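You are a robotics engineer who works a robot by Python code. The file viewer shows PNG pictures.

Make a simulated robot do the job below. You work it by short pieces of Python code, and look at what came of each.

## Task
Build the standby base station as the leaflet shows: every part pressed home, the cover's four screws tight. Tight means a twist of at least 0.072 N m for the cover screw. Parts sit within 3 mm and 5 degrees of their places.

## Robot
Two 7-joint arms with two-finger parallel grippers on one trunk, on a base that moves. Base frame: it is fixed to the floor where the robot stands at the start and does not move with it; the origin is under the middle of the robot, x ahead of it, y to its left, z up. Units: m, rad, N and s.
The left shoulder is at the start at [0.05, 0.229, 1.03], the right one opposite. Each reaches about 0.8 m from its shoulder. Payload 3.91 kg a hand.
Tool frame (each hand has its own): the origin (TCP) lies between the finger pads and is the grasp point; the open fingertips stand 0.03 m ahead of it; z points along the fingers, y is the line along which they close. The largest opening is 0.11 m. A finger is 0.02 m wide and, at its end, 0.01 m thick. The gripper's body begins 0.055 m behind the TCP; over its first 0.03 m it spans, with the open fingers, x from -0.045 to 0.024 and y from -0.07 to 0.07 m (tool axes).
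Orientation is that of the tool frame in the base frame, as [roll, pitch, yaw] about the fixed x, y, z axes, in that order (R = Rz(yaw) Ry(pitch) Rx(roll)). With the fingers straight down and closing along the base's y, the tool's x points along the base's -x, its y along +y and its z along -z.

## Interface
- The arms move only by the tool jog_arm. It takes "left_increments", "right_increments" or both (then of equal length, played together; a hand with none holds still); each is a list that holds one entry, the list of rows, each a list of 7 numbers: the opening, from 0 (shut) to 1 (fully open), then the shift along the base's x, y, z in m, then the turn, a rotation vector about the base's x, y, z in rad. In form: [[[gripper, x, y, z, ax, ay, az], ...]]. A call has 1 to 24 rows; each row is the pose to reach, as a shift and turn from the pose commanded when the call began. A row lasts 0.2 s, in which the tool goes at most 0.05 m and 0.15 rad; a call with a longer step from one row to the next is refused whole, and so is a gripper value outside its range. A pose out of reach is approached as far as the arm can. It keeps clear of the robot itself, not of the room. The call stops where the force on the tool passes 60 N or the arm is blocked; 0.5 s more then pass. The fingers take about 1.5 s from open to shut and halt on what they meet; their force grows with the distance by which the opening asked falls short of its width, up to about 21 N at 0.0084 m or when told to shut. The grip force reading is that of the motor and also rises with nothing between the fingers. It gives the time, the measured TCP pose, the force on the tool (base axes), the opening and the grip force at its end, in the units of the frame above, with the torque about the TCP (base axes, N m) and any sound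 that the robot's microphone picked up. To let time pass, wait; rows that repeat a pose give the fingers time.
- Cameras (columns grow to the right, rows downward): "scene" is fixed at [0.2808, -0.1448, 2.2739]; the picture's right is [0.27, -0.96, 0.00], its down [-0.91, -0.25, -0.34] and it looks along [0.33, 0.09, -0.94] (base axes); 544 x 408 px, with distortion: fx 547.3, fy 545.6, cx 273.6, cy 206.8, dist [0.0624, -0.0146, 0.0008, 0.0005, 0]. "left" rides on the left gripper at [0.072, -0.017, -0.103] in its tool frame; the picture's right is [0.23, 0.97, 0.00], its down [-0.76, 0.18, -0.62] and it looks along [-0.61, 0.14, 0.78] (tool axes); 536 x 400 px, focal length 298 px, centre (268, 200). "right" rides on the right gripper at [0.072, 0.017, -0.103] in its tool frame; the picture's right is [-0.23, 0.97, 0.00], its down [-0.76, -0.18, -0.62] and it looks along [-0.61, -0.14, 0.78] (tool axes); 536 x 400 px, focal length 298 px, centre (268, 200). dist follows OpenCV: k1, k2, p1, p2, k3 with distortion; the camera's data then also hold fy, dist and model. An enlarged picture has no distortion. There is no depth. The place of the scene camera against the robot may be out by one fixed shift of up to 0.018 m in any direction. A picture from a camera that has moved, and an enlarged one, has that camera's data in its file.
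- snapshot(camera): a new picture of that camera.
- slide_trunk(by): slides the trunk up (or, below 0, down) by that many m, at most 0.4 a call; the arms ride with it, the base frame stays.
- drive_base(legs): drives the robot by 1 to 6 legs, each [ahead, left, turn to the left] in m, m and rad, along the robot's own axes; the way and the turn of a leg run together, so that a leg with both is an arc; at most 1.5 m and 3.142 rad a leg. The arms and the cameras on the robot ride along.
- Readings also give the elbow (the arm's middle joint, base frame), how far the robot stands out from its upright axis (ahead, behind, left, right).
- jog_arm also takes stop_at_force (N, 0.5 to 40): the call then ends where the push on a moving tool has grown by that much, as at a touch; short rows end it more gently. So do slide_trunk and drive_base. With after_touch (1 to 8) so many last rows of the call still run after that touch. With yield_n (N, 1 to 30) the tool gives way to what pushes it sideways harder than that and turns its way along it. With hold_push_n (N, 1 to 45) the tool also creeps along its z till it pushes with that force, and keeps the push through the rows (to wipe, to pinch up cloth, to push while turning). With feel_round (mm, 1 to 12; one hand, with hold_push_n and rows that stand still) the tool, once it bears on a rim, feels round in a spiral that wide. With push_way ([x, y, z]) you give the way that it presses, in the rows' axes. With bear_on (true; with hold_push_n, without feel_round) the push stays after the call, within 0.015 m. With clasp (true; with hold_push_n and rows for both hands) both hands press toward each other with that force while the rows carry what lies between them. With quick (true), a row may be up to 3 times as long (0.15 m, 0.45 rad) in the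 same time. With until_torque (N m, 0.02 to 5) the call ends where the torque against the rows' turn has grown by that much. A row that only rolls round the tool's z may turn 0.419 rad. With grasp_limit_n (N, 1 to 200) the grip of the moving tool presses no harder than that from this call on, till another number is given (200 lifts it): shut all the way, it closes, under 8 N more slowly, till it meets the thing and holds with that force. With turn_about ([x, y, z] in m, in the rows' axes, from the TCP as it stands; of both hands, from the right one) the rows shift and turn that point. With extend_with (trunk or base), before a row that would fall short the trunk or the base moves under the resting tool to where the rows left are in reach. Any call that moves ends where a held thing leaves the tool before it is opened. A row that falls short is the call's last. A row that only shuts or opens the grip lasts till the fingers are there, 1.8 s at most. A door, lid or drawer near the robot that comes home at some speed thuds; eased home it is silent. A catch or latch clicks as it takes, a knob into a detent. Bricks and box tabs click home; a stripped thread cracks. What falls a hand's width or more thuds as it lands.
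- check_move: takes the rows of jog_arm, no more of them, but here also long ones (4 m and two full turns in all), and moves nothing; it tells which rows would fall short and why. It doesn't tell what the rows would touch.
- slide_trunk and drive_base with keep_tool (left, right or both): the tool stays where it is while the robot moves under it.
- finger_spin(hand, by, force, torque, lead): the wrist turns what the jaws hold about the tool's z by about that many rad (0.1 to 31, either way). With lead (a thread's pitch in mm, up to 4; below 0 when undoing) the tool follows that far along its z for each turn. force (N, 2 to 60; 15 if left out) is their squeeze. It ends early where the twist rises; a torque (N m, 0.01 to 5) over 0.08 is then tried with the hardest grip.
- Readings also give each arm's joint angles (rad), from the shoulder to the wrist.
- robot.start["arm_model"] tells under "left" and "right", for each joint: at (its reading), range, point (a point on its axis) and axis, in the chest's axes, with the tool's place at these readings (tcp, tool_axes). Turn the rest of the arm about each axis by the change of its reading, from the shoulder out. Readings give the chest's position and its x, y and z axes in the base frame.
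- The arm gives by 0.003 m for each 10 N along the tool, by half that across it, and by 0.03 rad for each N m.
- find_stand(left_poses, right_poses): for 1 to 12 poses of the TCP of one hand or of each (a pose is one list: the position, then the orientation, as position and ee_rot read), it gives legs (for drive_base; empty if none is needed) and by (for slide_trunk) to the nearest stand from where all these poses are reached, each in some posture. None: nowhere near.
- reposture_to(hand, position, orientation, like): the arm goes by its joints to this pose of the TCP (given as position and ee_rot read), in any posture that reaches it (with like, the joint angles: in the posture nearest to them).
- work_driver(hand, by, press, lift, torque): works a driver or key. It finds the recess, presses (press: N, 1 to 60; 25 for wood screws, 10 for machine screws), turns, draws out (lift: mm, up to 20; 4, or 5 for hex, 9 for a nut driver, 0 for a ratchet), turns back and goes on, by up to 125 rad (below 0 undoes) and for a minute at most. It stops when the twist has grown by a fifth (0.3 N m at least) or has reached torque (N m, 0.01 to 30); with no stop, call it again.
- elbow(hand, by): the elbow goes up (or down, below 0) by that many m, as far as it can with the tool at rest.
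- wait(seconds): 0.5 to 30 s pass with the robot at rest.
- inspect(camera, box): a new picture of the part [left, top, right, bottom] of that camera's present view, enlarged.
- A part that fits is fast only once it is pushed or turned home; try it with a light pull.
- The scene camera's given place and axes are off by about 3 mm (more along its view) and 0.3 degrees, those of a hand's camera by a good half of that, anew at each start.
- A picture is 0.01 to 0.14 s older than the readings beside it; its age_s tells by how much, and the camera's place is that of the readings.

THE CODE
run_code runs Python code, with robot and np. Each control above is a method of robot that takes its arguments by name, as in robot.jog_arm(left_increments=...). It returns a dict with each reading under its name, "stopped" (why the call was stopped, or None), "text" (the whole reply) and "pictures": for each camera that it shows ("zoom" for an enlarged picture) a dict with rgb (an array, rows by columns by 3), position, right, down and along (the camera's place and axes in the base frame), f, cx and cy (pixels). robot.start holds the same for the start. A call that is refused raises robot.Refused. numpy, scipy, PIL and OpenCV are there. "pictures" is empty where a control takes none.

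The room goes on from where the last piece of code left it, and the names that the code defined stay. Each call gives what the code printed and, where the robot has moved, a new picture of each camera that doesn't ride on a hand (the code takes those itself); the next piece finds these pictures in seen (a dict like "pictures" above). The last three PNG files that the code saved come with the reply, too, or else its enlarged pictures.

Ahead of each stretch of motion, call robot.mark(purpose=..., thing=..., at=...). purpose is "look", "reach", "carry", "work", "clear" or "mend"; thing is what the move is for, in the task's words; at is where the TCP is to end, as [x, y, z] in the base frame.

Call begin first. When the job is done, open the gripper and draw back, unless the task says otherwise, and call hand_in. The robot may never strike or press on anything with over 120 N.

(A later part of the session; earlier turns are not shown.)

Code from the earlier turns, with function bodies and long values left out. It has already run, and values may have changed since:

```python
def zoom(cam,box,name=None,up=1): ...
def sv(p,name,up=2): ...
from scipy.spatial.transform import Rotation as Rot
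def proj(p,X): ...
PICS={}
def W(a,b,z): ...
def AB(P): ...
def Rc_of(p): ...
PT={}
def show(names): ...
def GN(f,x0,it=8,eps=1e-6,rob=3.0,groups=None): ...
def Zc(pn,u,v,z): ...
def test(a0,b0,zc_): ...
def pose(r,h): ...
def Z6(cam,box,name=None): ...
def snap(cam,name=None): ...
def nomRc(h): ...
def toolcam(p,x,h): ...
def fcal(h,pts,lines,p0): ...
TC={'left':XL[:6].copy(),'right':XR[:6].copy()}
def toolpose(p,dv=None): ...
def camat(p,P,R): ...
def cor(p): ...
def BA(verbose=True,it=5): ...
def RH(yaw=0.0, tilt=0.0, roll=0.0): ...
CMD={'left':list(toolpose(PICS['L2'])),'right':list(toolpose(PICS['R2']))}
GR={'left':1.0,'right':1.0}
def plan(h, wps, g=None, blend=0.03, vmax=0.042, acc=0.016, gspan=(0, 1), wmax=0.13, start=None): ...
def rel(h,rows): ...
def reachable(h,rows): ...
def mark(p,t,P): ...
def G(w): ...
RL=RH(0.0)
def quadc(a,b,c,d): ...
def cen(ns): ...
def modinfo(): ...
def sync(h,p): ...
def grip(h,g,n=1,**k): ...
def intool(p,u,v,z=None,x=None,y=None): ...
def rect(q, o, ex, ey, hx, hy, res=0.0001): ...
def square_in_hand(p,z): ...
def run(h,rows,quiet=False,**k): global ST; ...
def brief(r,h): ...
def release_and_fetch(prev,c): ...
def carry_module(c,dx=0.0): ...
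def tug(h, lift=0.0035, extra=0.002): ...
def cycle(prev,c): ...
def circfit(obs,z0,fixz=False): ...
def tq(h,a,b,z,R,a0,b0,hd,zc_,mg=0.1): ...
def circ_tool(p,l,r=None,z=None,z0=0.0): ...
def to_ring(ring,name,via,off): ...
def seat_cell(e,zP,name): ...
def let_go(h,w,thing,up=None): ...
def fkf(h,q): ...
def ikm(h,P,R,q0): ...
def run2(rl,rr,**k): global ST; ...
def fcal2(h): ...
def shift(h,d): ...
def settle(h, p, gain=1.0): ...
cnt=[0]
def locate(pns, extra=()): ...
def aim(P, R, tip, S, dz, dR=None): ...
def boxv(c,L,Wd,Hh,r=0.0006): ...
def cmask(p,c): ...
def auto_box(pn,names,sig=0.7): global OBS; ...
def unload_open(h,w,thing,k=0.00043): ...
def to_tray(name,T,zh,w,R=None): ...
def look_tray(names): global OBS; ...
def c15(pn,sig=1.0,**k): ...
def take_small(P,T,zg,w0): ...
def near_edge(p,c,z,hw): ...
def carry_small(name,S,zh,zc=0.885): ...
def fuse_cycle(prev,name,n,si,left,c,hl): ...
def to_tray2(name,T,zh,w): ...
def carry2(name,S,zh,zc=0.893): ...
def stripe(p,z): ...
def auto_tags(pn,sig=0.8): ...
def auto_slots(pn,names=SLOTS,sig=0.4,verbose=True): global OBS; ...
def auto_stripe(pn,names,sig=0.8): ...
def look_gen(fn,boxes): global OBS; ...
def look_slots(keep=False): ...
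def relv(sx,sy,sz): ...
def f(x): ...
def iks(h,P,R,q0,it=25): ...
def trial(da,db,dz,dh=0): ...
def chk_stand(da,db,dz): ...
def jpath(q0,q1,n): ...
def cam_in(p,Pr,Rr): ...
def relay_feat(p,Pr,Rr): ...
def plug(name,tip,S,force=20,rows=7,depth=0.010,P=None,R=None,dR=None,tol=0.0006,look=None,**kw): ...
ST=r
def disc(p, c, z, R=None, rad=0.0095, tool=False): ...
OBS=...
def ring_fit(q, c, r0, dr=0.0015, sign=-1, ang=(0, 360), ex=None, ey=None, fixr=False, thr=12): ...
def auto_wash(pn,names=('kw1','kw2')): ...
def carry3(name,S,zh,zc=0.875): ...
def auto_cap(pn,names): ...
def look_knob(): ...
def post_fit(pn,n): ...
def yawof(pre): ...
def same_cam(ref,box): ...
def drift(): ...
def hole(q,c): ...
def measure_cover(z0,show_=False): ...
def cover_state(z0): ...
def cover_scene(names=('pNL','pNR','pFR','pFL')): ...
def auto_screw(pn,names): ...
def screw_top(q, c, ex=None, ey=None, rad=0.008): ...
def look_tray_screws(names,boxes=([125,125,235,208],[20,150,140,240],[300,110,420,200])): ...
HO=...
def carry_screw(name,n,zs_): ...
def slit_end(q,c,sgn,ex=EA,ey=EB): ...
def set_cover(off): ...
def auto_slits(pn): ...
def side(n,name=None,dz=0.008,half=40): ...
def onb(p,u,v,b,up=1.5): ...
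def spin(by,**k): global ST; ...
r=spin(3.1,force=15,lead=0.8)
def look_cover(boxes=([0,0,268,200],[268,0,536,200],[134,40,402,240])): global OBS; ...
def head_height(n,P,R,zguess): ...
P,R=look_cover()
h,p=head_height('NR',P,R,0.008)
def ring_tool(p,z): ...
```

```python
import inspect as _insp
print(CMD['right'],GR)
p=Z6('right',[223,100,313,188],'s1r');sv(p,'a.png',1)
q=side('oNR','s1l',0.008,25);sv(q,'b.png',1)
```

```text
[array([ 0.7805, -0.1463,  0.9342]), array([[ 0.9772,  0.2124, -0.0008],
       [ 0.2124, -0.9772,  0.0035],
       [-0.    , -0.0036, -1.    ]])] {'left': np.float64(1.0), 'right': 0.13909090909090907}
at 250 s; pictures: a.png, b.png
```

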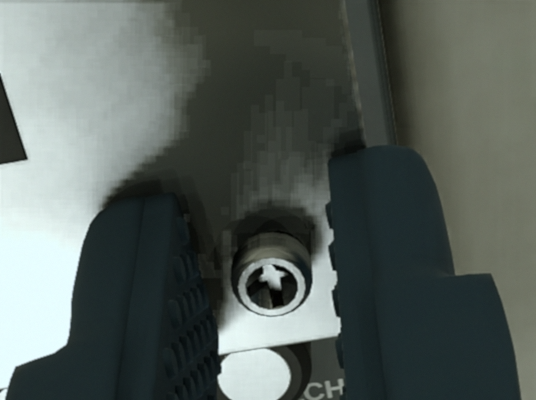

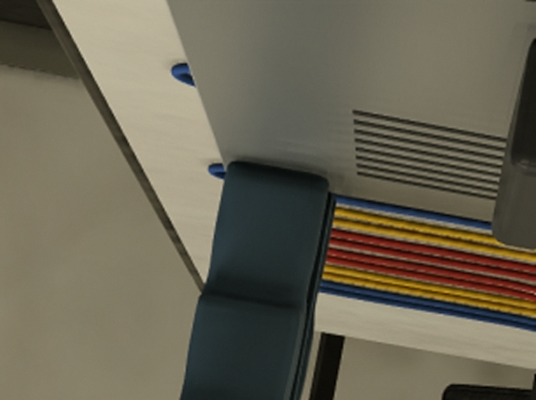

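```python
p=snap('scene');sv(p,'a.png',2)
print(list(PICS.keys())[:60])
```

```text
['sb1', 'sb2', 'sb3', 'sb4', 'st1', 'sm1', 'sm2', 'sc1', 'sc2', 'sd1', 'sd2', 'sd3', 'zl', 'zr', 'zs1', 'zb', 'zt', 'zm', 'zc', 'zd', 'S0', 'lf1', 'lf2', 'rf1', 'rf2', 'L1', 'R1', 'l1a', 'l1b', 'l1c', 'l1d', 'l1e', 'l1f', 'r1a', 'r1b', 'r1c', 'L2', 'R2', 'l2a', 'l2b', 'l2c', 'L3', 'l3a', 'L4', 'l4a', 'L5', 'l5a', 'L6', 'l6a', 'tmp', 'hov', 'L7', 'l7a', 'L8', 'l8a', 'l9a', 'L10', 'l10a', 'l11a', 'l12a']
at 250 s; pictures: a.png
```

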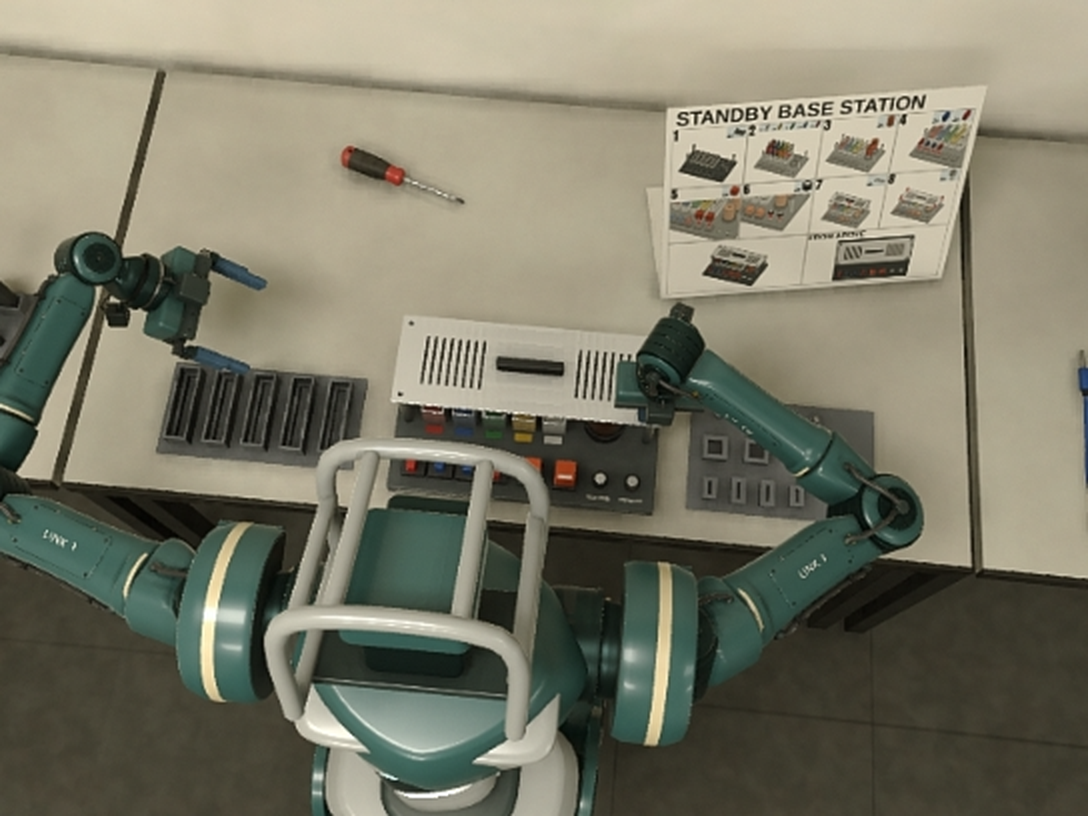

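```python
p=Z6('scene',[400,78,490,146],'leaf8');sv(p,'a.png',2)
p=Z6('scene',[160,60,250,128],'drv');sv(p,'b.png',1)
```

```text
at 250 s; pictures: a.png, b.png
```

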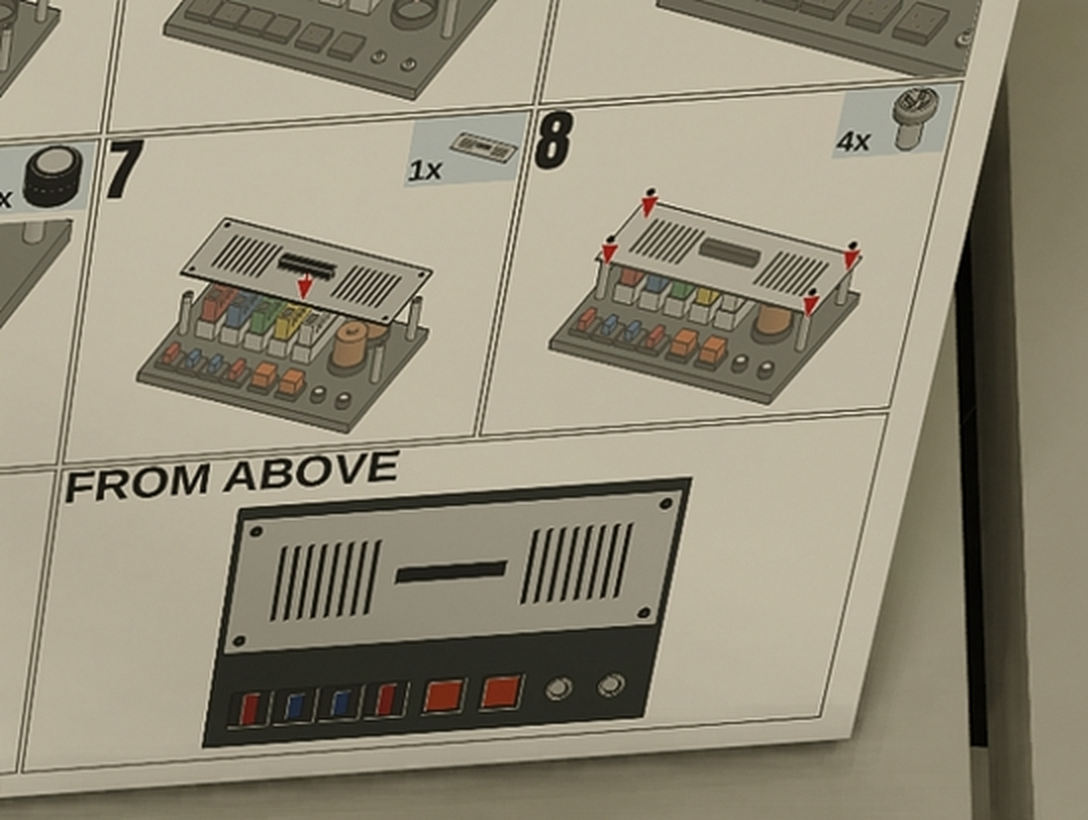

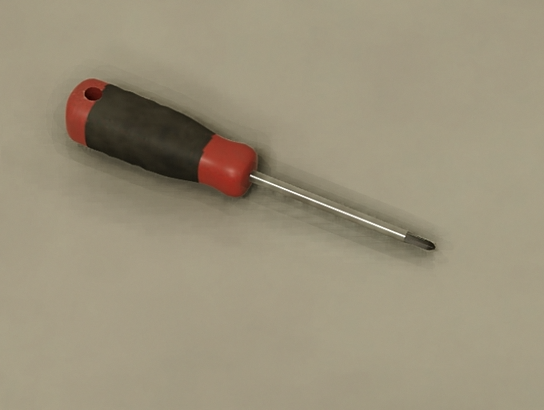

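```python
print(ring_tool(PICS['s1r'],0.0236))
P=pose(ST,'right')[0];mark('work','cover screw',P-[0,0,0.0005])
r=spin(12.6,force=15,lead=0.25);print(r['text'])
p=Z6('right',[223,100,313,188],'s1r2');sv(p,'a.png',1)
q=side('oNR','s1l2',0.008,25);sv(q,'b.png',1)
for z in (0.0236,0.0246,0.0256): print(z,ring_tool(p,z))
```

```text
[([-0.52, -0.08, 23.6], np.float64(2.762), np.float64(0.9)), ([-0.47, -0.06, 23.6], np.float64(3.643), np.float64(1.0))]
right abz [ 742.3 -278.6  933.1] cmd [ 742.3 -278.6  933.1] rot err [0. 0. 0.] F [ 0.6 -0.8 -1. ] T [ 0.01 -0.01  0.02] w 0.0153 gf 0.0  ['fingers rolled: 12.601', 'strokes: 6']
yaw [-0.009 -0.012  3.132] t 292.8
time: 292.8
left_position: [0.7385, 0.4074, 0.9718]
left_ee_rot: [3.138, 0.782, 1.745]
left_force: [0.2, -0.3, -0.5]
left_mean force: [-0.13, 0.03, -0.3]
left_ft_torque: [-0.03, 0.02, 0.02]
left_gripper_width: 0.11
left_grasp_force: 0.1
left_joint angles: [1.23, 1.311, -1.216, 1.559, 2.25, -1.422, -1.388]
left_elbow: [0.4133, 0.5359, 1.1044]
right_position: [0.7794, -0.1455, 0.9331]
right_ee_rot: [-3.134, -0.006, 0.165]
right_force: [0.7, -0.7, -1.0]
right_mean force: [0.31, 0.17, 0.14]
right_ft_torque: [0.01, -0.01, 0.02]
right_gripper_width: 0.0153
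right_grasp_force: 0.0
right_joint angles: [1.047, 0.878, -0.958, 2.11, -1.765, 1.888, 1.105]
right_elbow: [0.6761, -0.4114, 1.0302]
trunk travel left (down, up): [-0.347, 0.156]
robot x, y, heading: [0.3627, -0.0068, 0.176]
stands out: [0.512, 0.295, 0.58, 0.527]
chest position: [0.3628, -0.0038, 1.1264]
chest axes: [[0.9852, 0.1717, 0.0], [-0.1717, 0.9852, 0.0], [0.0, 0.0, 1.0]]
fingers rolled: 12.601
strokes: 6
0.0236 [([1.04, 0.13, 23.6], np.float64(2.73), np.float64(0.99)), ([1.07, 0.15, 23.6], np.float64(3.61), np.float64(1.0))]
0.0246 [([0.46, -0.0, 24.6], np.float64(2.755), np.float64(0.97)), ([0.49, 0.02, 24.6], np.float64(3.64), np.float64(1.0))]
0.0256 [([-0.13, -0.13, 25.6], np.float64(2.773), np.float64(0.96)), ([-0.1, -0.11, 25.6], np.float64(3.667), np.float64(1.0))]
at 293 s; pictures: scene, a.png, b.png
```

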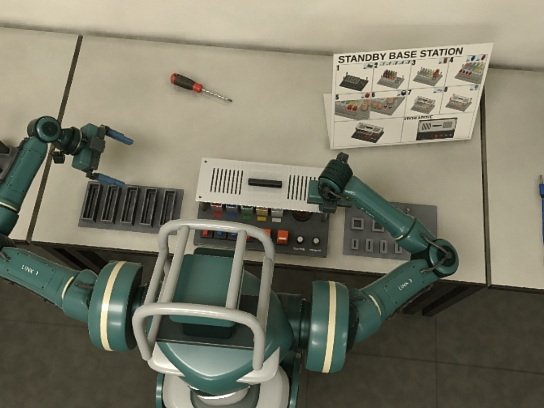

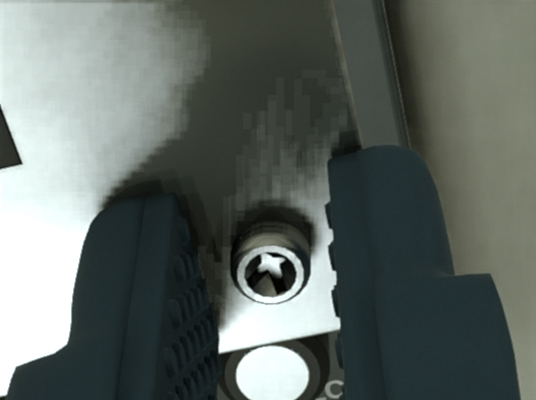

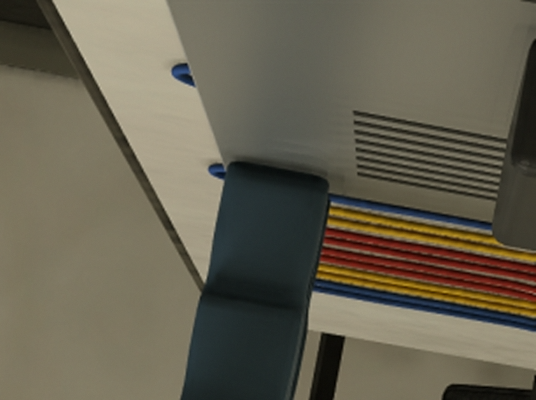

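```python
from scipy.ndimage import map_coordinates, gaussian_filter
def ray(q,u,v):
    return np.array(q['along'])+np.array(q['right'])*(u-q['cx'])/q['f']+np.array(q['down'])*(v-q['cy'])/q['f']
def onz(q,u,v,z):
    d=ray(q,u,v);o=np.array(q['position']);return o+d*(z-o[2])/d[2]
def edge_pts(q,A,B,n,half=0.002,k=15):
    # strongest edge across the segment A-B (base frame), normal n
    g=gaussian_filter(q['rgb'].astype(float).mean(2),1.0);out=[]
    for t in np.linspace(0,1,k):
        s=np.linspace(-half,half,161);X=A+(B-A)*t+s[:,None]*n;uv=proj(q,X)
        if uv.min()<1 or uv[:,0].max()>g.shape[1]-2 or uv[:,1].max()>g.shape[0]-2: continue
        v=map_coordinates(g,[uv[:,1],uv[:,0]],order=1);d=np.abs(np.gradient(v));i=np.argmax(d);m=slice(max(i-6,0),i+7)
        out.append((A+(B-A)*t+n*(s[m]@d[m]**2/np.sum(d[m]**2)),d[i]))
    return out
ea,eb=W(1,0,0),W(0,1,0)
for nm in('s1r','s1r2'):
    p=PICS[nm];P,R=toolpose(p);q=camat(p,P,R)
    X,sc=screw_top(q,PT['pNR']+[0,0,0.0105],rad=0.0085);o=ring_fit(q,X,0.00365,dr=0.0004,sign=-1,thr=3);Xh=o[0]
    u,v=proj(q,Xh);Y=AB(onz(q,u,v,0.90235));d=AB(ray(q,u,v));d=d/-d[2]
    # rough place of the edge in this picture
    E0=AB(onz(q,275,340,0.90235));e=edge_pts(q,W(E0[0],E0[1]-0.003,0.90235),W(E0[0],E0[1]+0.003,0.90235),ea)
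    ae=np.median([AB(x[0])[0] for x in e])
    print(nm,np.round(AB(P)*1000,1),'head ray on cover',np.round(Y*1000,2),'slope',np.round(d,3),'edge a',round(ae*1000,2),'rel',round((Y[0]-ae)*1000,2),'r',o[1])
```

```text
s1r [ 743.9 -279.4  934.3] head ray on cover [ 738.39 -278.27  902.35] slope [-0.6    0.113 -1.   ] edge a 730.29 rel 8.11 r 0.003681540324488449
s1r2 [ 743.2 -280.1  934. ] head ray on cover [ 739.8  -278.94  902.35] slope [-0.576  0.144 -1.   ] edge a 730.68 rel 9.12 r 0.0036369884277187006
at 293 s; pictures: none, as the robot has not moved
```

```python
q=side('oNL','eNL',0.0,45);sv(q,'a.png',1);q=cor(q)
h=hole(q,PT['oNL']);print(h);C=AB(h[0])
e=edge_pts(q,W(C[0]-0.0118,C[1]-0.004,0.90235),W(C[0]-0.0118,C[1]+0.004,0.90235),ea);print('near edge',np.round([(C[0]-AB(x[0])[0])*1000 for x in e],2))
e=edge_pts(q,W(C[0]-0.004,C[1]+0.0118,0.90235),W(C[0]+0.004,C[1]+0.0118,0.90235),eb);print('left edge',np.round([(AB(x[0])[1]-C[1])*1000 for x in e],2))
p=Z6('right',[200,90,334,190],'s1w');sv(p,'b.png',2)
cover_scene(('pNL','pFL','pFR'))
```

```text
(array([0.7206, 0.18  , 0.9024]), np.float64(0.003234225984513625), 0.09156059882858882, np.float64(0.5666666666666667))
near edge [11.97 12.14 12.1  11.99 12.16 12.13 12.   12.19 12.13 12.09 11.97 12.14
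 12.02 11.98 11.92]
left edge [11.34 10.63 11.51 11.27 10.56 11.43 11.12 10.49 11.36 10.63 11.51 11.29
 10.56 11.44 10.7 ]
{'pNL': array([-0.22, -0.2 ]), 'pFL': array([ 0.13, -0.17])}
at 293 s; pictures: a.png, b.png
```

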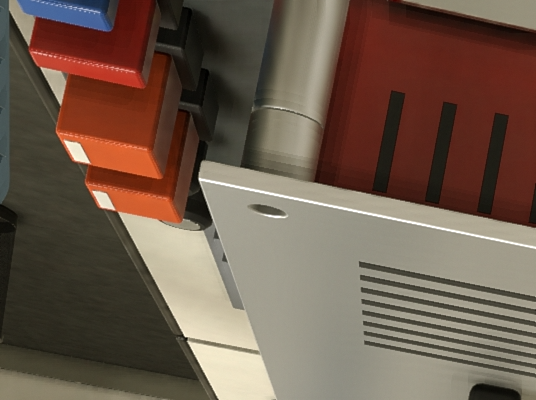

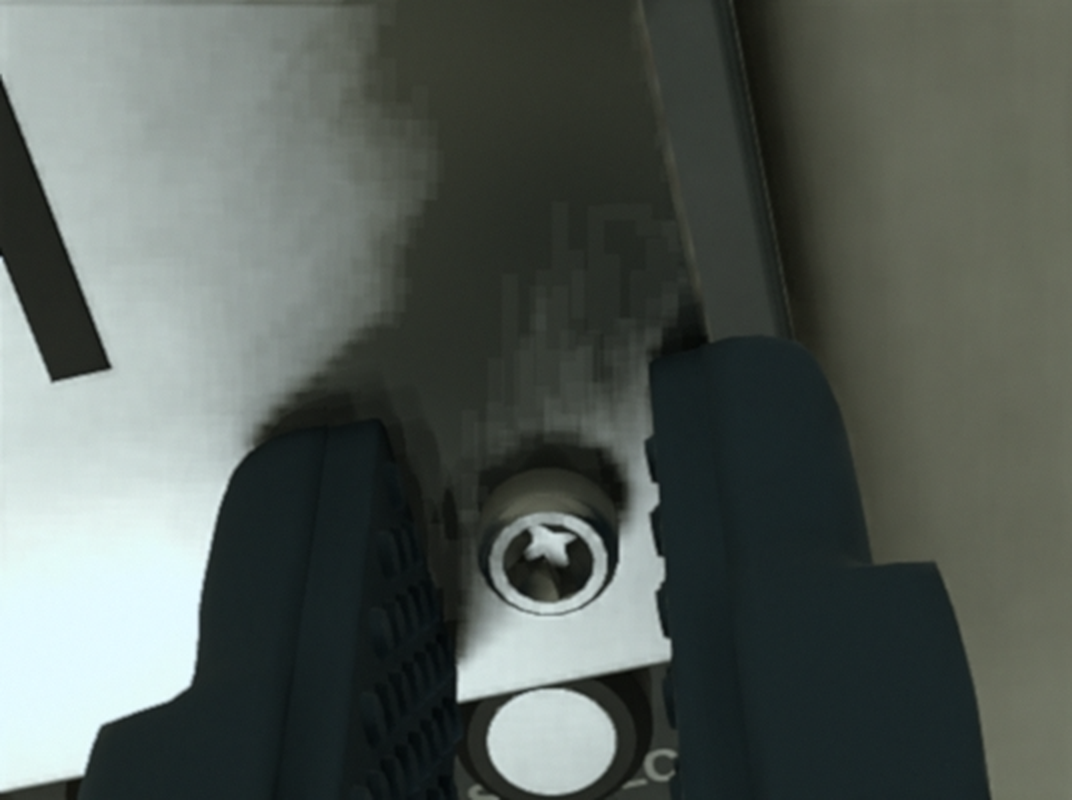

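```python
R180=RH(180)
a,b,z=AB(CMD['right'][0]);T=AB(PT['wB'])
rows=plan('right',[(W(a,b,0.966),None),(W(T[0],T[1],0.945),R180),(W(T[0],T[1],0.843),R180)],g=G(0.022),blend=[0.016,0.06],vmax=0.04,acc=0.013,gspan=(0.2,0.8))
print(len(rows));print(np.round([AB(r_[1])*1000 for r_ in rows]))
for nm,tg in(('wB',W(T[0],T[1],0.823)),('wD',PT['wD']+[0,0,0.025]),('FL',HO['pFL']+[0,0,0.031]),('NL',HO['pNL']+[0,0,0.031]),('FR',HO['pFR']+[0,0,0.031])):
    c=robot.check_move(right_increments=[rel('right',[(0.2,CMD['right'][0]+[0,0,0.04],R180),(0.2,np.r_[tg[:2],0.98],R180),(0.2,tg,R180)])]);print(nm,c['text'][:400])
print(robot.start['arm_model']['right']['joints'][6] if 'joints' in robot.start['arm_model']['right'] else robot.start['arm_model']['right'])
```

```text
10
[[ 742. -279.  939.]
 [ 743. -280.  958.]
 [ 753. -307.  962.]
 [ 767. -343.  957.]
 [ 781. -379.  951.]
 [ 794. -411.  934.]
 [ 799. -426.  899.]
 [ 800. -427.  868.]
 [ 800. -427.  849.]
 [ 800. -427.  843.]]
wB every row is in reach
wD every row is in reach
FL every row is in reach
NL every row is in reach
FR every row is in reach
{'at': [2.12267, 0.79814, -1.55317, 1.47009, -1.20393, 2.00992, -2.38342], 'range': [[-1.15192, 2.96706], [-0.40143, 2.56563], [-2.56563, 2.56563], [0.03491, 2.51327], [-2.86234, 2.86234], [-2.00713, 2.00713], [-3.00197, 3.00197]], 'point': [[0.05, -0.1646, 0.0], [0.05, -0.229, 0.0], [0.1053, -0.2956, 0.034], [0.2463, -0.437, 0.1213], [0.32, -0.3929, 0.1686], [0.4541, -0.2659, 0.2553], [0.4541, -0.266, 0.2003]], 'axis': [[0.0, -1.0, 0.0], [0.5243, 0.0, -0.8516], [0.5945, -0.716, 0.366], [-0.5349, -0.0123, 0.8448], [0.6572, 0.6224, 0.4251], [-0.6876, 0.7261, -0.0001], [0.0001, -0.0001, -1.0]], 'slides': [False, False, False, False, False, False, False], 'tcp': [0.4541, -0.266, 0.0653], 'tool_axes':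 [[-1.0, 0.0, -0.0001], [0.0, 1.0, -0.0001], [0.0001, -0.0001, -1.0]]}
at 293 s; pictures: scene
```

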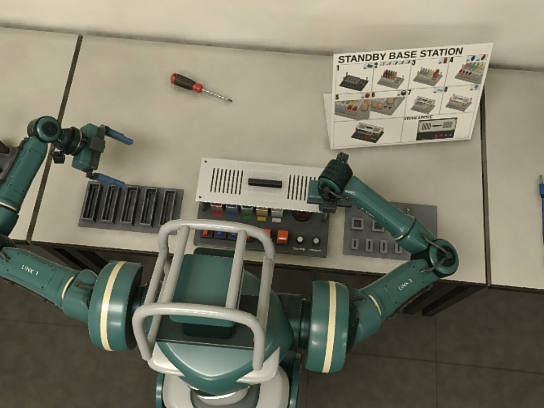

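```python
mark('reach','cover screw',W(T[0],T[1],0.823))
r=run('right',rows)
def boxes_for(names,hw=50,hh=38):
    p=snap('right');q=cor(p);out=[]
    for n in names:
        u,v=proj(q,PT[n]);u=int(np.clip(u,hw,536-hw));v=int(np.clip(v,hh,400-hh));out.append([u-hw,v-hh,u+hw,v+hh])
    return out,p
bx,p=boxes_for(['wB','wC','wD']);print(bx);sv(p,'a.png',2)
P,R=look_tray_screws(['wB','wC','wD'],bx)
sv(PICS['v%d_0'%cnt[0]],'b.png',1)
```

```text
right abz [ 798.4 -428.1  844.7] cmd [ 799.8 -426.8  843. ] rot err [-1.  3.  4.] F [-0.2  0.5 -0.3] T [-0.01  0.   -0.01] w 0.0221 gf 0.0  
[[214, 103, 314, 179], [296, 86, 396, 162], [385, 67, 485, 143]]
wB 1.04 wC 0.64 wD 0.97 ['wB', 'wC', 'wD'] seen [ 798.91 -428.07  843.47] rot [   -4.5     0.9 -3138.1] n 3 rms 1.06 sd [0.12 0.09 0.22]
at 296 s; pictures: scene, a.png, b.png
```

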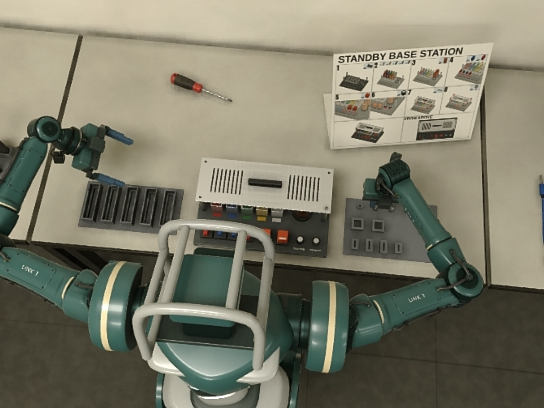

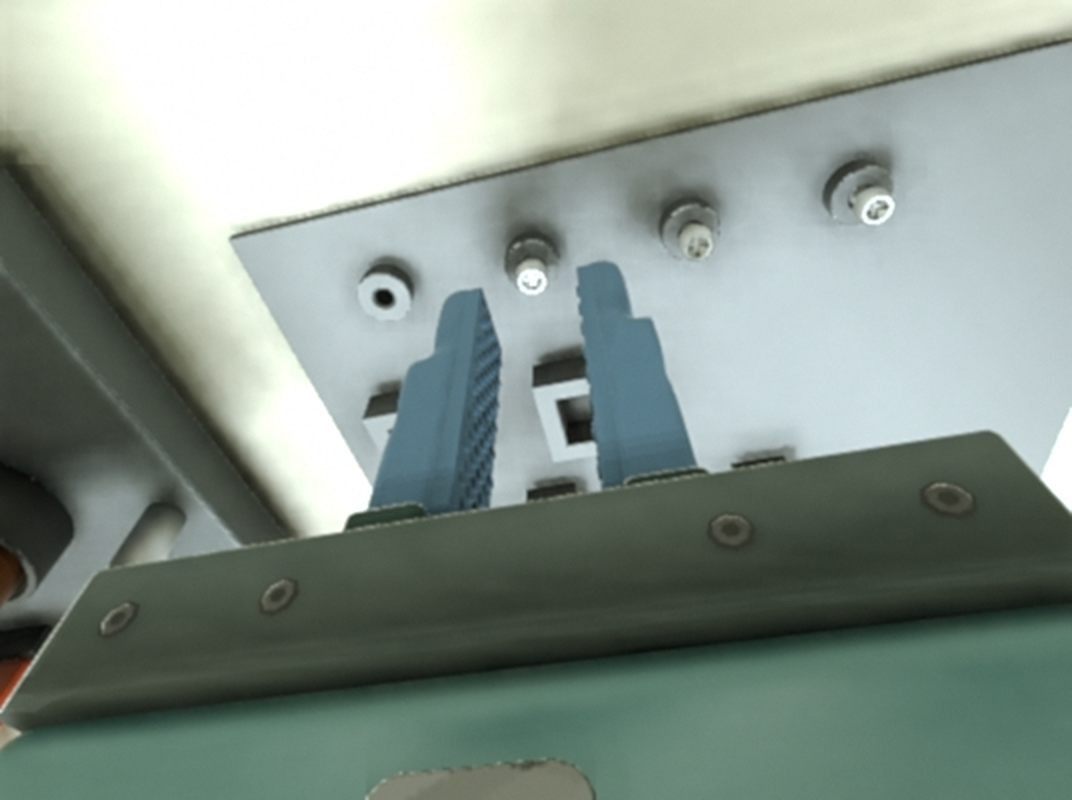

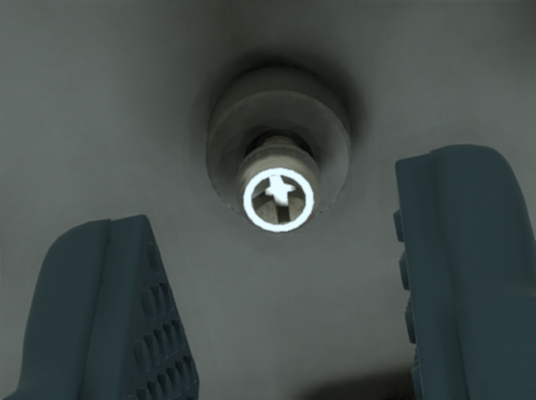

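```python
r,zg,Rg=take_small(P,AB(PT['wB']),0.824,0.016)
p=Z6('right',[223,100,313,188],'gB');sv(p,'a.png',1)
zs_=zg-PT['wB'][2];print(zs_,ring_tool(p,zs_))
```

```text
move [  0.9   1.3 -19.5]
right abz [ 799.4 -426.7  823.5] cmd [ 800.7 -425.6  823.5] rot err [1. 3. 4.] F [-0.1 -0.7  0.2] T [-0.02 -0.05  0.01] w 0.0083 gf 21.1  
grasp [ 799.9 -428.5  823.7] z used 823.8
0.02520192340227645 [([-4.94, 5.19, 25.2], np.float64(2.797), np.float64(0.2)), None]
at 297 s; pictures: scene, a.png
```

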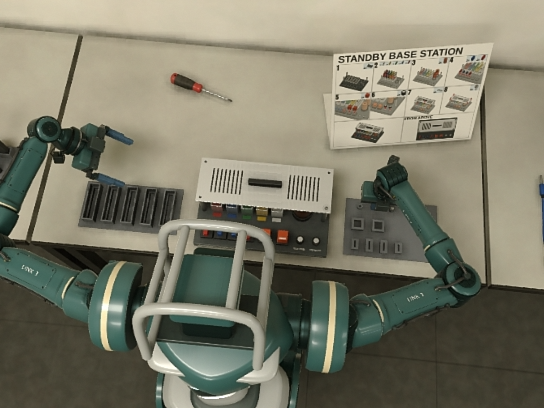

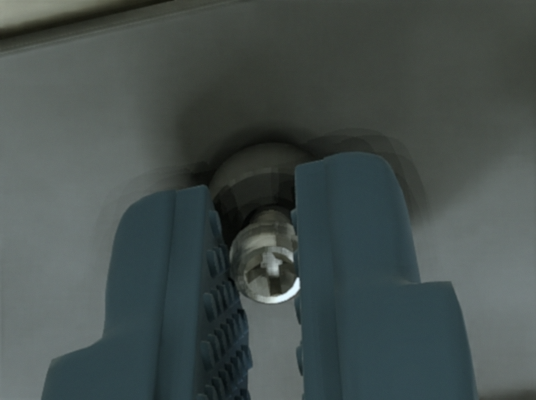

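```python
off=cover_scene();
r=carry_screw('cover screw','pFL',zs_)
P,R=look_cover()
p=Z6('right',[223,100,313,188],'hB');sv(p,'a.png',1)
q=side('oFL','hBl',0.010,45);sv(q,'b.png',1)
print(np.round(AB(HO['pFL'])*1000,2))
```

```text
{'pNL': array([-0.22, -0.19]), 'pFR': array([-0.32, -0.46]), 'pFL': array([ 0.13, -0.16])}
right abz [844.3  57.5 951.1] cmd [846.1  57.2 950.3] rot err [1. 3. 4.] F [0.5 0.1 0. ] T [0.   0.   0.02] w 0.0082 gf 21.1  
seen [845.8   57.06 950.26] rot [   -6.      2.3 -3138. ] n 12 rms 0.76 sd [0.19 0.14 0.32]
[846.07  57.17 902.35]
at 302 s; pictures: scene, a.png, b.png
```

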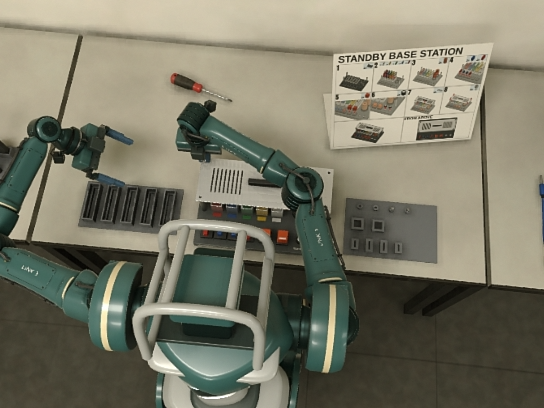

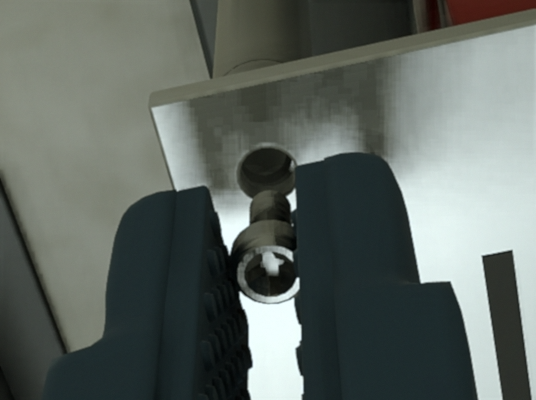

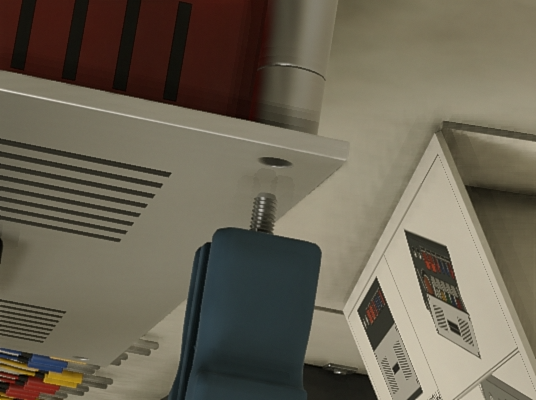

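```python
tip=[0,0,zs_+0.0176];S=AB(HO['pFL']);d=aim(P,R,tip,S,0);print(np.round(AB(d)*1000,2))
mark('work','cover screw',P+d-[0,0,0.009])
tg=CMD['right'][0]+d*[0.5,0.5,1]-[0,0,0.003]
r=run('right',plan('right',[(tg,None)],acc=0.003),stop_at_force=5)
if not r['stopped']:
    r=run('right',[(0.0,CMD['right'][0],CMD['right'][1])]*10,hold_push_n=3.5)
P,R=look_cover();print('in by',np.round(AB(aim(P,R,tip,S,0))*1000,2),'fingertips over cover',round((P[2]-0.93235)*1000,2))
p=Z6('right',[223,100,313,188],'iB');sv(p,'a.png',1)
q=side('oFL','iBl',0.006,45);sv(q,'b.png',1)
```

```text
[ 0.43  0.06 -5.11]
right abz [845.8  55.9 943.1] cmd [846.3  57.2 942.2] rot err [-1.  3.  4.] F [ 0.5  1.1 -0.1] T [0.02 0.03 0.01] w 0.0082 gf 20.9  
right abz [845.   56.9 935.7] cmd [846.3  57.2 935.2] rot err [1. 1. 4.] F [ 0.1 -0.2  1.6] T [ 0.01  0.01 -0.02] w 0.0082 gf 21.3  
seen [846.22  55.77 935.89] rot [   -1.6     1.9 -3137.8] n 0 rms 1.02 sd [0.63 0.63 0.63]
in by [-0.11  1.35  9.27] fingertips over cover 3.54
at 305 s; pictures: scene, a.png, b.png
```

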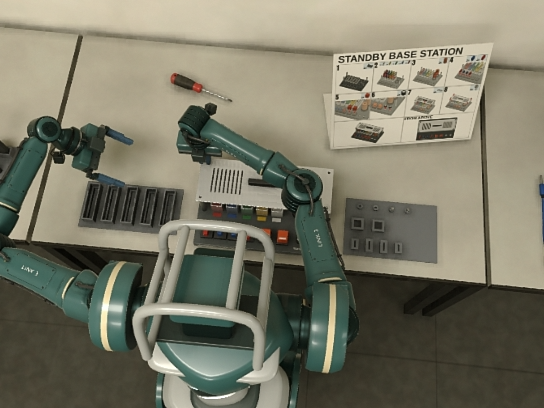

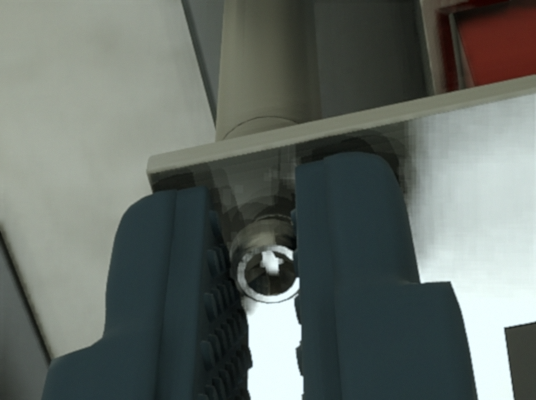

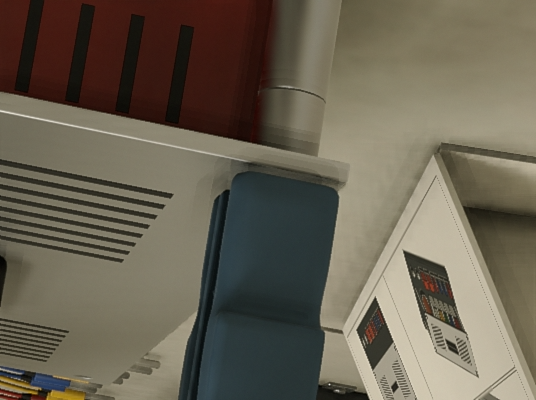

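```python
def hh(n,name=None,zg=0.006,p=None):
    # head top over the cover, from its place against the cover's long edge next to it
    p=p or Z6('right',[223,100,313,188],name);P,R=toolpose(p);q=camat(p,P,R)
    X,sc=screw_top(q,PT['p'+n]+[0,0,0.0035+zg],rad=0.0085);o=ring_fit(q,X,0.00365,dr=0.0004,sign=-1,thr=3)
    Xh=X if o is None else o[0]
    u,v=proj(q,Xh);Y=AB(onz(q,u,v,0.90235));d=AB(ray(q,u,v));d=d/-d[2];sg=1 if n[0]=='F' else -1;C=AB(PT['o'+n])
    e=edge_pts(q,W(C[0]+sg*0.012,Y[1]-0.002,0.90235),W(C[0]+sg*0.012,Y[1]+0.002,0.90235),ea,half=0.0017)
    ae=[AB(x[0])[0] for x in e];am=np.median(ae) if ae else np.nan
    print(n,'score %.2f'%sc,'slope',np.round(d[:2],2),'edge %.2f +- %.2f'%(am*1000,np.std(ae)*1000),'head top by edge %.2f'%((Y[0]-(am-sg*0.012))/d[0]*1000),'by axis %.2f'%(((Y[:2]-AB(PT['p'+n])[:2])@d[:2])/(d[:2]@d[:2])*1000),'tips %.2f'%((P[2]-0.93235)*1000))
    return p
hh('FL',p=PICS['iB'],zg=0.008);hh('NR',p=PICS['s1r2'],zg=0.006)
mark('work','cover screw',pose(ST,'right')[0]-[0,0,0.002])
r=spin(18.85,force=15,lead=0.4)
p=hh('FL','s2a');sv(p,'a.png',1)
q=side('oFL','s2al',0.006,45);sv(q,'b.png',1)
```

```text
FL score 0.21 slope [-0.58  0.13] edge 857.03 +- 0.02 head top by edge 5.84 by axis 7.35 tips 3.54
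NR score 1.44 slope [-0.58  0.14] edge 730.69 +- 0.18 head top by edge 5.02 by axis 3.63 tips 1.62
right abz [847.1  56.8 934.2] cmd [847.1  56.8 934.2] rot err [0. 0. 0.] F [ 0.   0.  -0.4] T [-0.01 -0.04  0.02] w 0.0153 gf 0.1  ['fingers rolled: 18.85', 'strokes: 8']
yaw [ 0.009 -0.009  3.141] t 365.9
FL score 1.34 slope [-0.59  0.14] edge 858.15 +- 0.32 head top by edge 3.28 by axis 2.97 tips 2.02
at 366 s; pictures: scene, a.png, b.png
```

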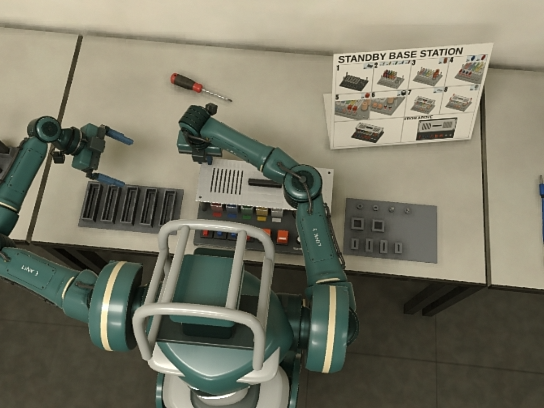

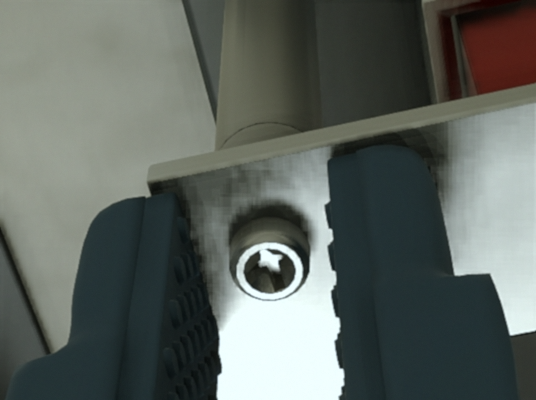

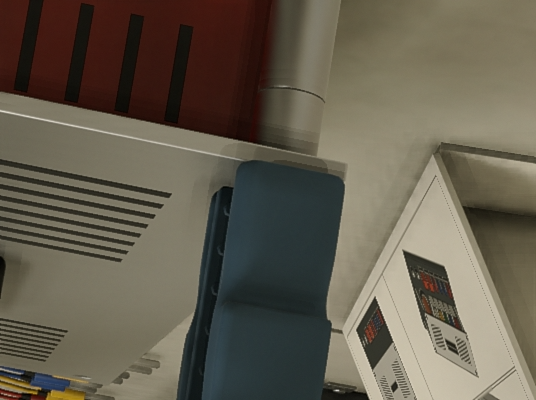

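```python
mark('work','cover screw',pose(ST,'right')[0]-[0,0,0.0013])
r=spin(18.85,force=15,lead=0.7,torque=0.11);print(r['text'])
p=hh('FL','s2b',zg=0.004);sv(p,'a.png',1)
q=side('oFL','s2bl',0.004,30);sv(q,'b.png',1)
```

```text
right abz [846.2  57.8 935.6] cmd [846.2  57.8 935.6] rot err [0. 0. 0.] F [-0.2 -1.1  0.1] T [ 0.   -0.03 -0.01] w 0.0157 gf 0.1 STOP it turns too hard, or the strokes slip, at about 0.09 N m ['fingers rolled: 14.469', 'strokes: 8', 'stopped: it turns too hard, or the strokes slip, at about 0.09 N m']
yaw [-0.02   0.016 -2.601] t 427.3
time: 427.3
left_position: [0.7401, 0.4061, 0.972]
left_ee_rot: [3.138, 0.782, 1.745]
left_force: [0.8, 0.3, 0.2]
left_mean force: [0.11, -0.34, 0.07]
left_ft_torque: [0.02, -0.01, 0.01]
left_gripper_width: 0.11
left_grasp_force: 0.0
left_joint angles: [1.232, 1.311, -1.215, 1.56, 2.25, -1.424, -1.384]
left_elbow: [0.415, 0.5357, 1.0978]
right_position: [0.8233, 0.2039, 0.9356]
right_ee_rot: [-3.126, 0.011, 0.715]
right_force: [0.0, -1.1, 0.1]
right_mean force: [-0.16, 0.02, -0.03]
right_ft_torque: [0.01, -0.03, -0.01]
right_gripper_width: 0.0157
right_grasp_force: 0.1
right_joint angles: [1.606, -0.232, -1.637, 0.899, -1.478, 1.534, 0.585]
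right_elbow: [0.7286, -0.0795, 1.1332]
trunk travel left (down, up): [-0.346, 0.157]
robot x, y, heading: [0.3627, -0.0068, 0.176]
stands out: [0.589, 0.295, 0.58, 0.295]
chest position: [0.3637, -0.0045, 1.1262]
chest axes: [[0.9852, 0.1717, 0.0], [-0.1717, 0.9852, 0.0], [0.0, 0.0, 1.0]]
fingers rolled: 14.469
strokes: 8
stopped: it turns too hard, or the strokes slip, at about 0.09 N m
FL score 0.75 slope [-0.58 -0.18] edge 859.06 +- 0.02 head top by edge 4.95 by axis 3.66 tips 2.66
at 427 s; pictures: scene, a.png, b.png
```

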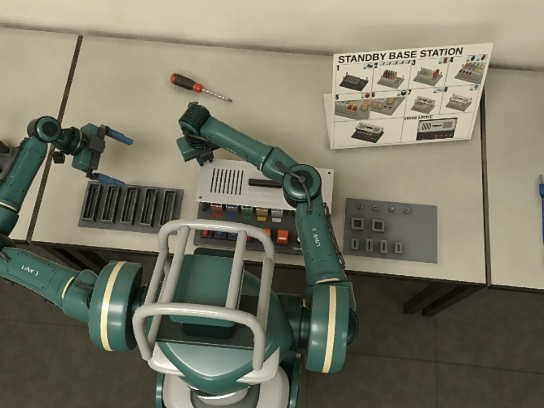

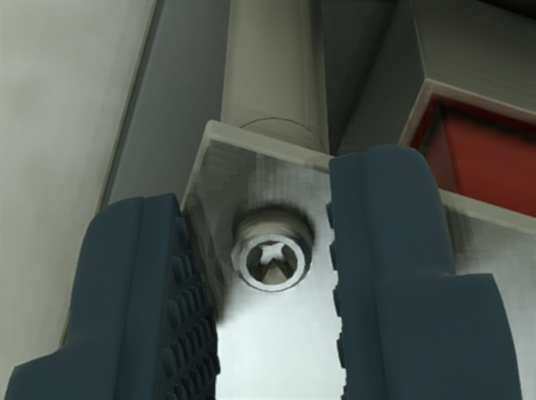

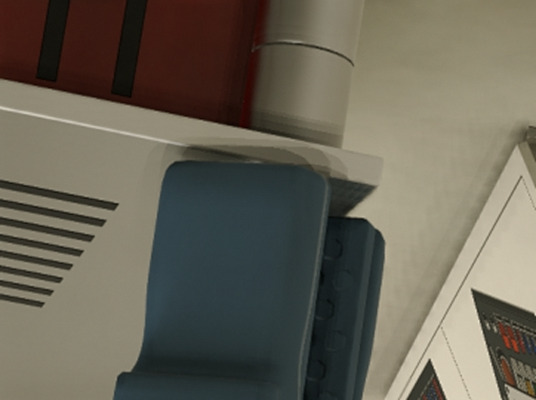

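```python
def tq(n=20):
    out=[]
    for i in range(n):
        r=robot.inspect(camera='right',box=[223,100,313,188]);out.append(np.r_[r['right_force'],r['right_ft_torque'],r['time']] if 'right_force' in r else None)
    if out[0] is None: print(r.keys());return None
    o=np.array(out);print('mean',np.round(o.mean(0),3),'sd',np.round(o.std(0),3));return o
o=tq(12)
p=Z6('right',[243,125,303,170],'s2c');sv(p,'a.png',2)
for z in(0.027,0.028,0.029): print(z,ring_tool(p,z))
print(cover_scene())
```

```text
dict_keys(['stopped', 'text', '4.54 times; it has an f, cx and cy of its own', 'pictures'])
0.027 [([0.49, 0.18, 27.0], np.float64(2.835), np.float64(1.0)), ([0.49, 0.19, 27.0], np.float64(3.568), np.float64(0.97))]
0.028 [([-0.08, 0.05, 28.0], np.float64(2.855), np.float64(1.0)), ([-0.08, 0.07, 28.0], np.float64(3.601), np.float64(0.97))]
0.029 [([-0.66, -0.08, 29.0], np.float64(2.878), np.float64(1.0)), ([-0.65, -0.07, 29.0], np.float64(3.627), np.float64(0.97))]
{'pNL': array([-0.92, -0.75]), 'pFR': array([-1.05, -1.2 ])}
{'pNL': array([-0.92, -0.75]), 'pFR': array([-1.05, -1.2 ])}
at 427 s; pictures: a.png
```

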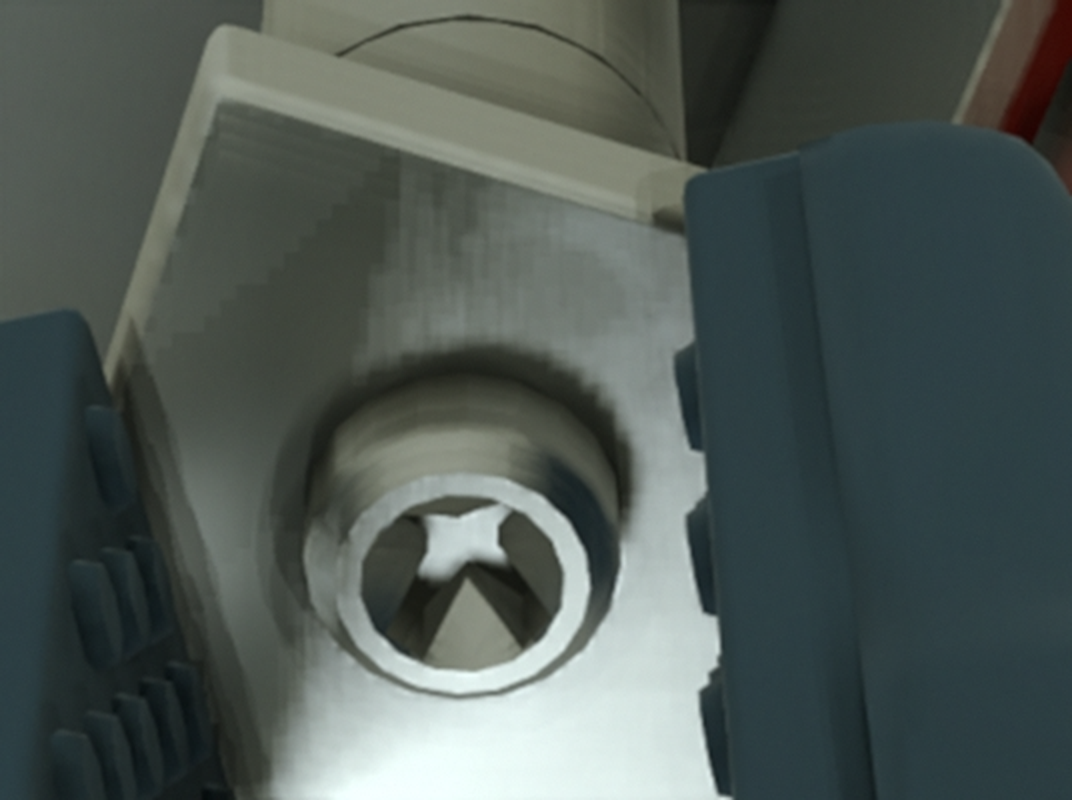

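```python
P0,R0=CMD['right'];tg=P0-[0,0,0.0023];mark('work','cover screw',tg)
r=run('right',[(GR['right'],P0-[0,0,0.0012],R0),(GR['right'],tg,R0),(0.0,tg,R0)])
pa=Z6('right',[243,125,303,170],'s2d');sv(pa,'a.png',1)
print(r.get('right_mean force'))
if abs(r['right_force'][2])<4:
    rows=[(0.0,tg,R0@Rot.from_rotvec([0,0,0.05*k]).as_matrix()) for k in range(1,11)]
    r=run('right',rows,until_torque=0.11);print(r['text'])
    pb=Z6('right',[243,125,303,170],'s2e');sv(pb,'b.png',1)
    print('rolled',Rot.from_matrix(R0.T@pose(r,'right')[1]).as_rotvec())
```

```text
right abz [846.3  56.9 934.3] cmd [846.2  57.8 933.3] rot err [-2. -1.  0.] F [ 0.7 -0.7  3. ] T [-0.01 -0.05  0.02] w 0.008 gf 21.0  
None
right abz [846.6  57.1 934.2] cmd [846.2  57.8 933.3] rot err [ -0.  -4. -51.] F [0.5 0.2 1.2] T [-0.01  0.   -0.03] w 0.0081 gf 21.1 STOP stopped in row 3 (right hand): the torque grew by the amount asked; the commanded pose is now the measured one 
time: 429.4
left_position: [0.7401, 0.4061, 0.972]
left_ee_rot: [3.138, 0.782, 1.745]
left_force: [0.1, -0.5, -0.5]
left_ft_torque: [0.0, 0.02, 0.01]
left_gripper_width: 0.11
left_grasp_force: 0.1
left_joint angles: [1.232, 1.311, -1.215, 1.56, 2.25, -1.424, -1.384]
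left_elbow: [0.415, 0.5357, 1.0978]
right_position: [0.8238, 0.2032, 0.9342]
right_ee_rot: [-3.129, 0.008, 0.614]
right_force: [0.5, 0.3, 1.2]
right_ft_torque: [-0.01, 0.0, -0.03]
right_gripper_width: 0.0081
right_grasp_force: 21.1
right_joint angles: [1.606, -0.232, -1.641, 0.901, -1.48, 1.531, 0.686]
right_elbow: [0.7296, -0.0808, 1.1327]
right joints allow a turn about the tool's z of: [2.269, -3.665]
trunk travel left (down, up): [-0.346, 0.157]
robot x, y, heading: [0.3627, -0.0068, 0.176]
stands out: [0.59, 0.295, 0.58, 0.295]
chest position: [0.3637, -0.0044, 1.1261]
chest axes: [[0.9852, 0.1717, 0.0], [-0.1717, 0.9852, 0.0], [0.0, 0.0, 1.0]]
stopped in row 3 (right hand): the torque grew by the amount asked; the commanded pose is now the measured one
rolled [-0.002   0.0044  0.1009]
at 429 s; pictures: scene, a.png, b.png
```

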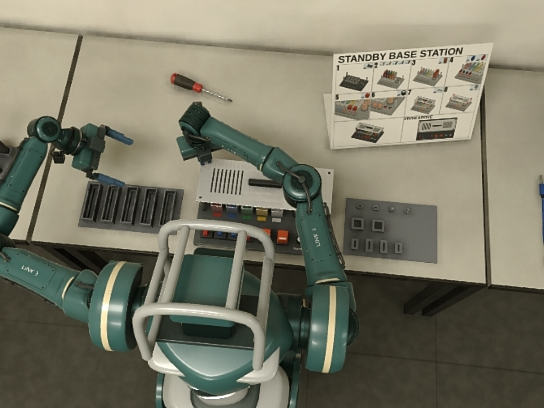

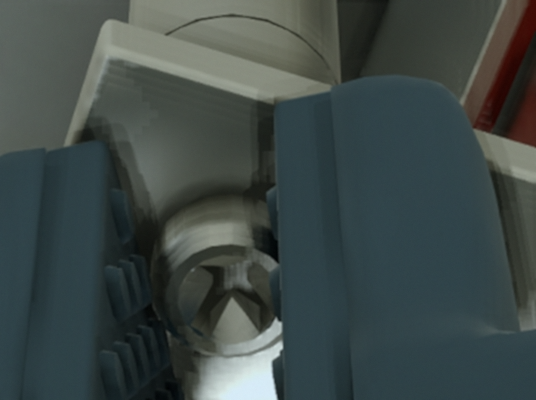

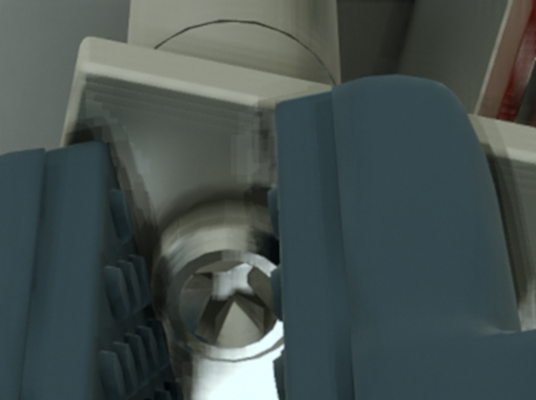

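```python
CMD['right']=list(pose(ST,'right'));P0,R0=CMD['right'];mark('work','cover screw',P0)
rows=[(0.0,P0,R0@Rot.from_rotvec([0,0,a_]).as_matrix()) for a_ in(0.04,0.08,0.12)]
r=run('right',rows);Ts=[r['right_ft_torque'][2]]
for i in range(3):
    r=robot.wait(seconds=0.5);ST=r;Ts.append(r['right_ft_torque'][2])
print(Ts,r['right_mean force']);print(r['text'])
pb=Z6('right',[243,125,303,170],'s2f');sv(pb,'b.png',1)
```

```text
right abz [846.6  57.1 934.2] cmd [846.6  57.1 934.2] rot err [ 1. -2. 11.] F [0.1 0.2 2.9] T [-0.03 -0.01  0.11] w 0.0079 gf 21.0  
[0.11, 0.0, 0.02, 0.01] [0.39, 0.27, 2.71]
time: 431.7
left_position: [0.74, 0.4061, 0.9721]
left_ee_rot: [3.138, 0.782, 1.745]
left_force: [0.5, -0.2, -0.1]
left_mean force: [-0.08, 0.18, 0.02]
left_ft_torque: [0.04, -0.01, 0.0]
left_gripper_width: 0.11
left_grasp_force: 0.1
left_joint angles: [1.232, 1.311, -1.215, 1.56, 2.25, -1.424, -1.384]
left_elbow: [0.415, 0.5357, 1.0978]
right_position: [0.8238, 0.2032, 0.9342]
right_ee_rot: [-3.129, 0.009, 0.497]
right_force: [-0.3, 0.8, 2.5]
right_mean force: [0.39, 0.27, 2.71]
right_ft_torque: [-0.01, 0.0, 0.01]
right_gripper_width: 0.0079
right_grasp_force: 20.8
right_joint angles: [1.607, -0.229, -1.644, 0.906, -1.48, 1.525, 0.808]
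right_elbow: [0.7301, -0.0806, 1.1352]
trunk travel left (down, up): [-0.346, 0.157]
robot x, y, heading: [0.3627, -0.0068, 0.176]
stands out: [0.591, 0.295, 0.58, 0.295]
chest position: [0.3635, -0.0045, 1.1262]
chest axes: [[0.9852, 0.1717, 0.0002], [-0.1717, 0.9852, 0.0], [-0.0002, -0.0001, 1.0]]
at 432 s; pictures: scene, b.png
```

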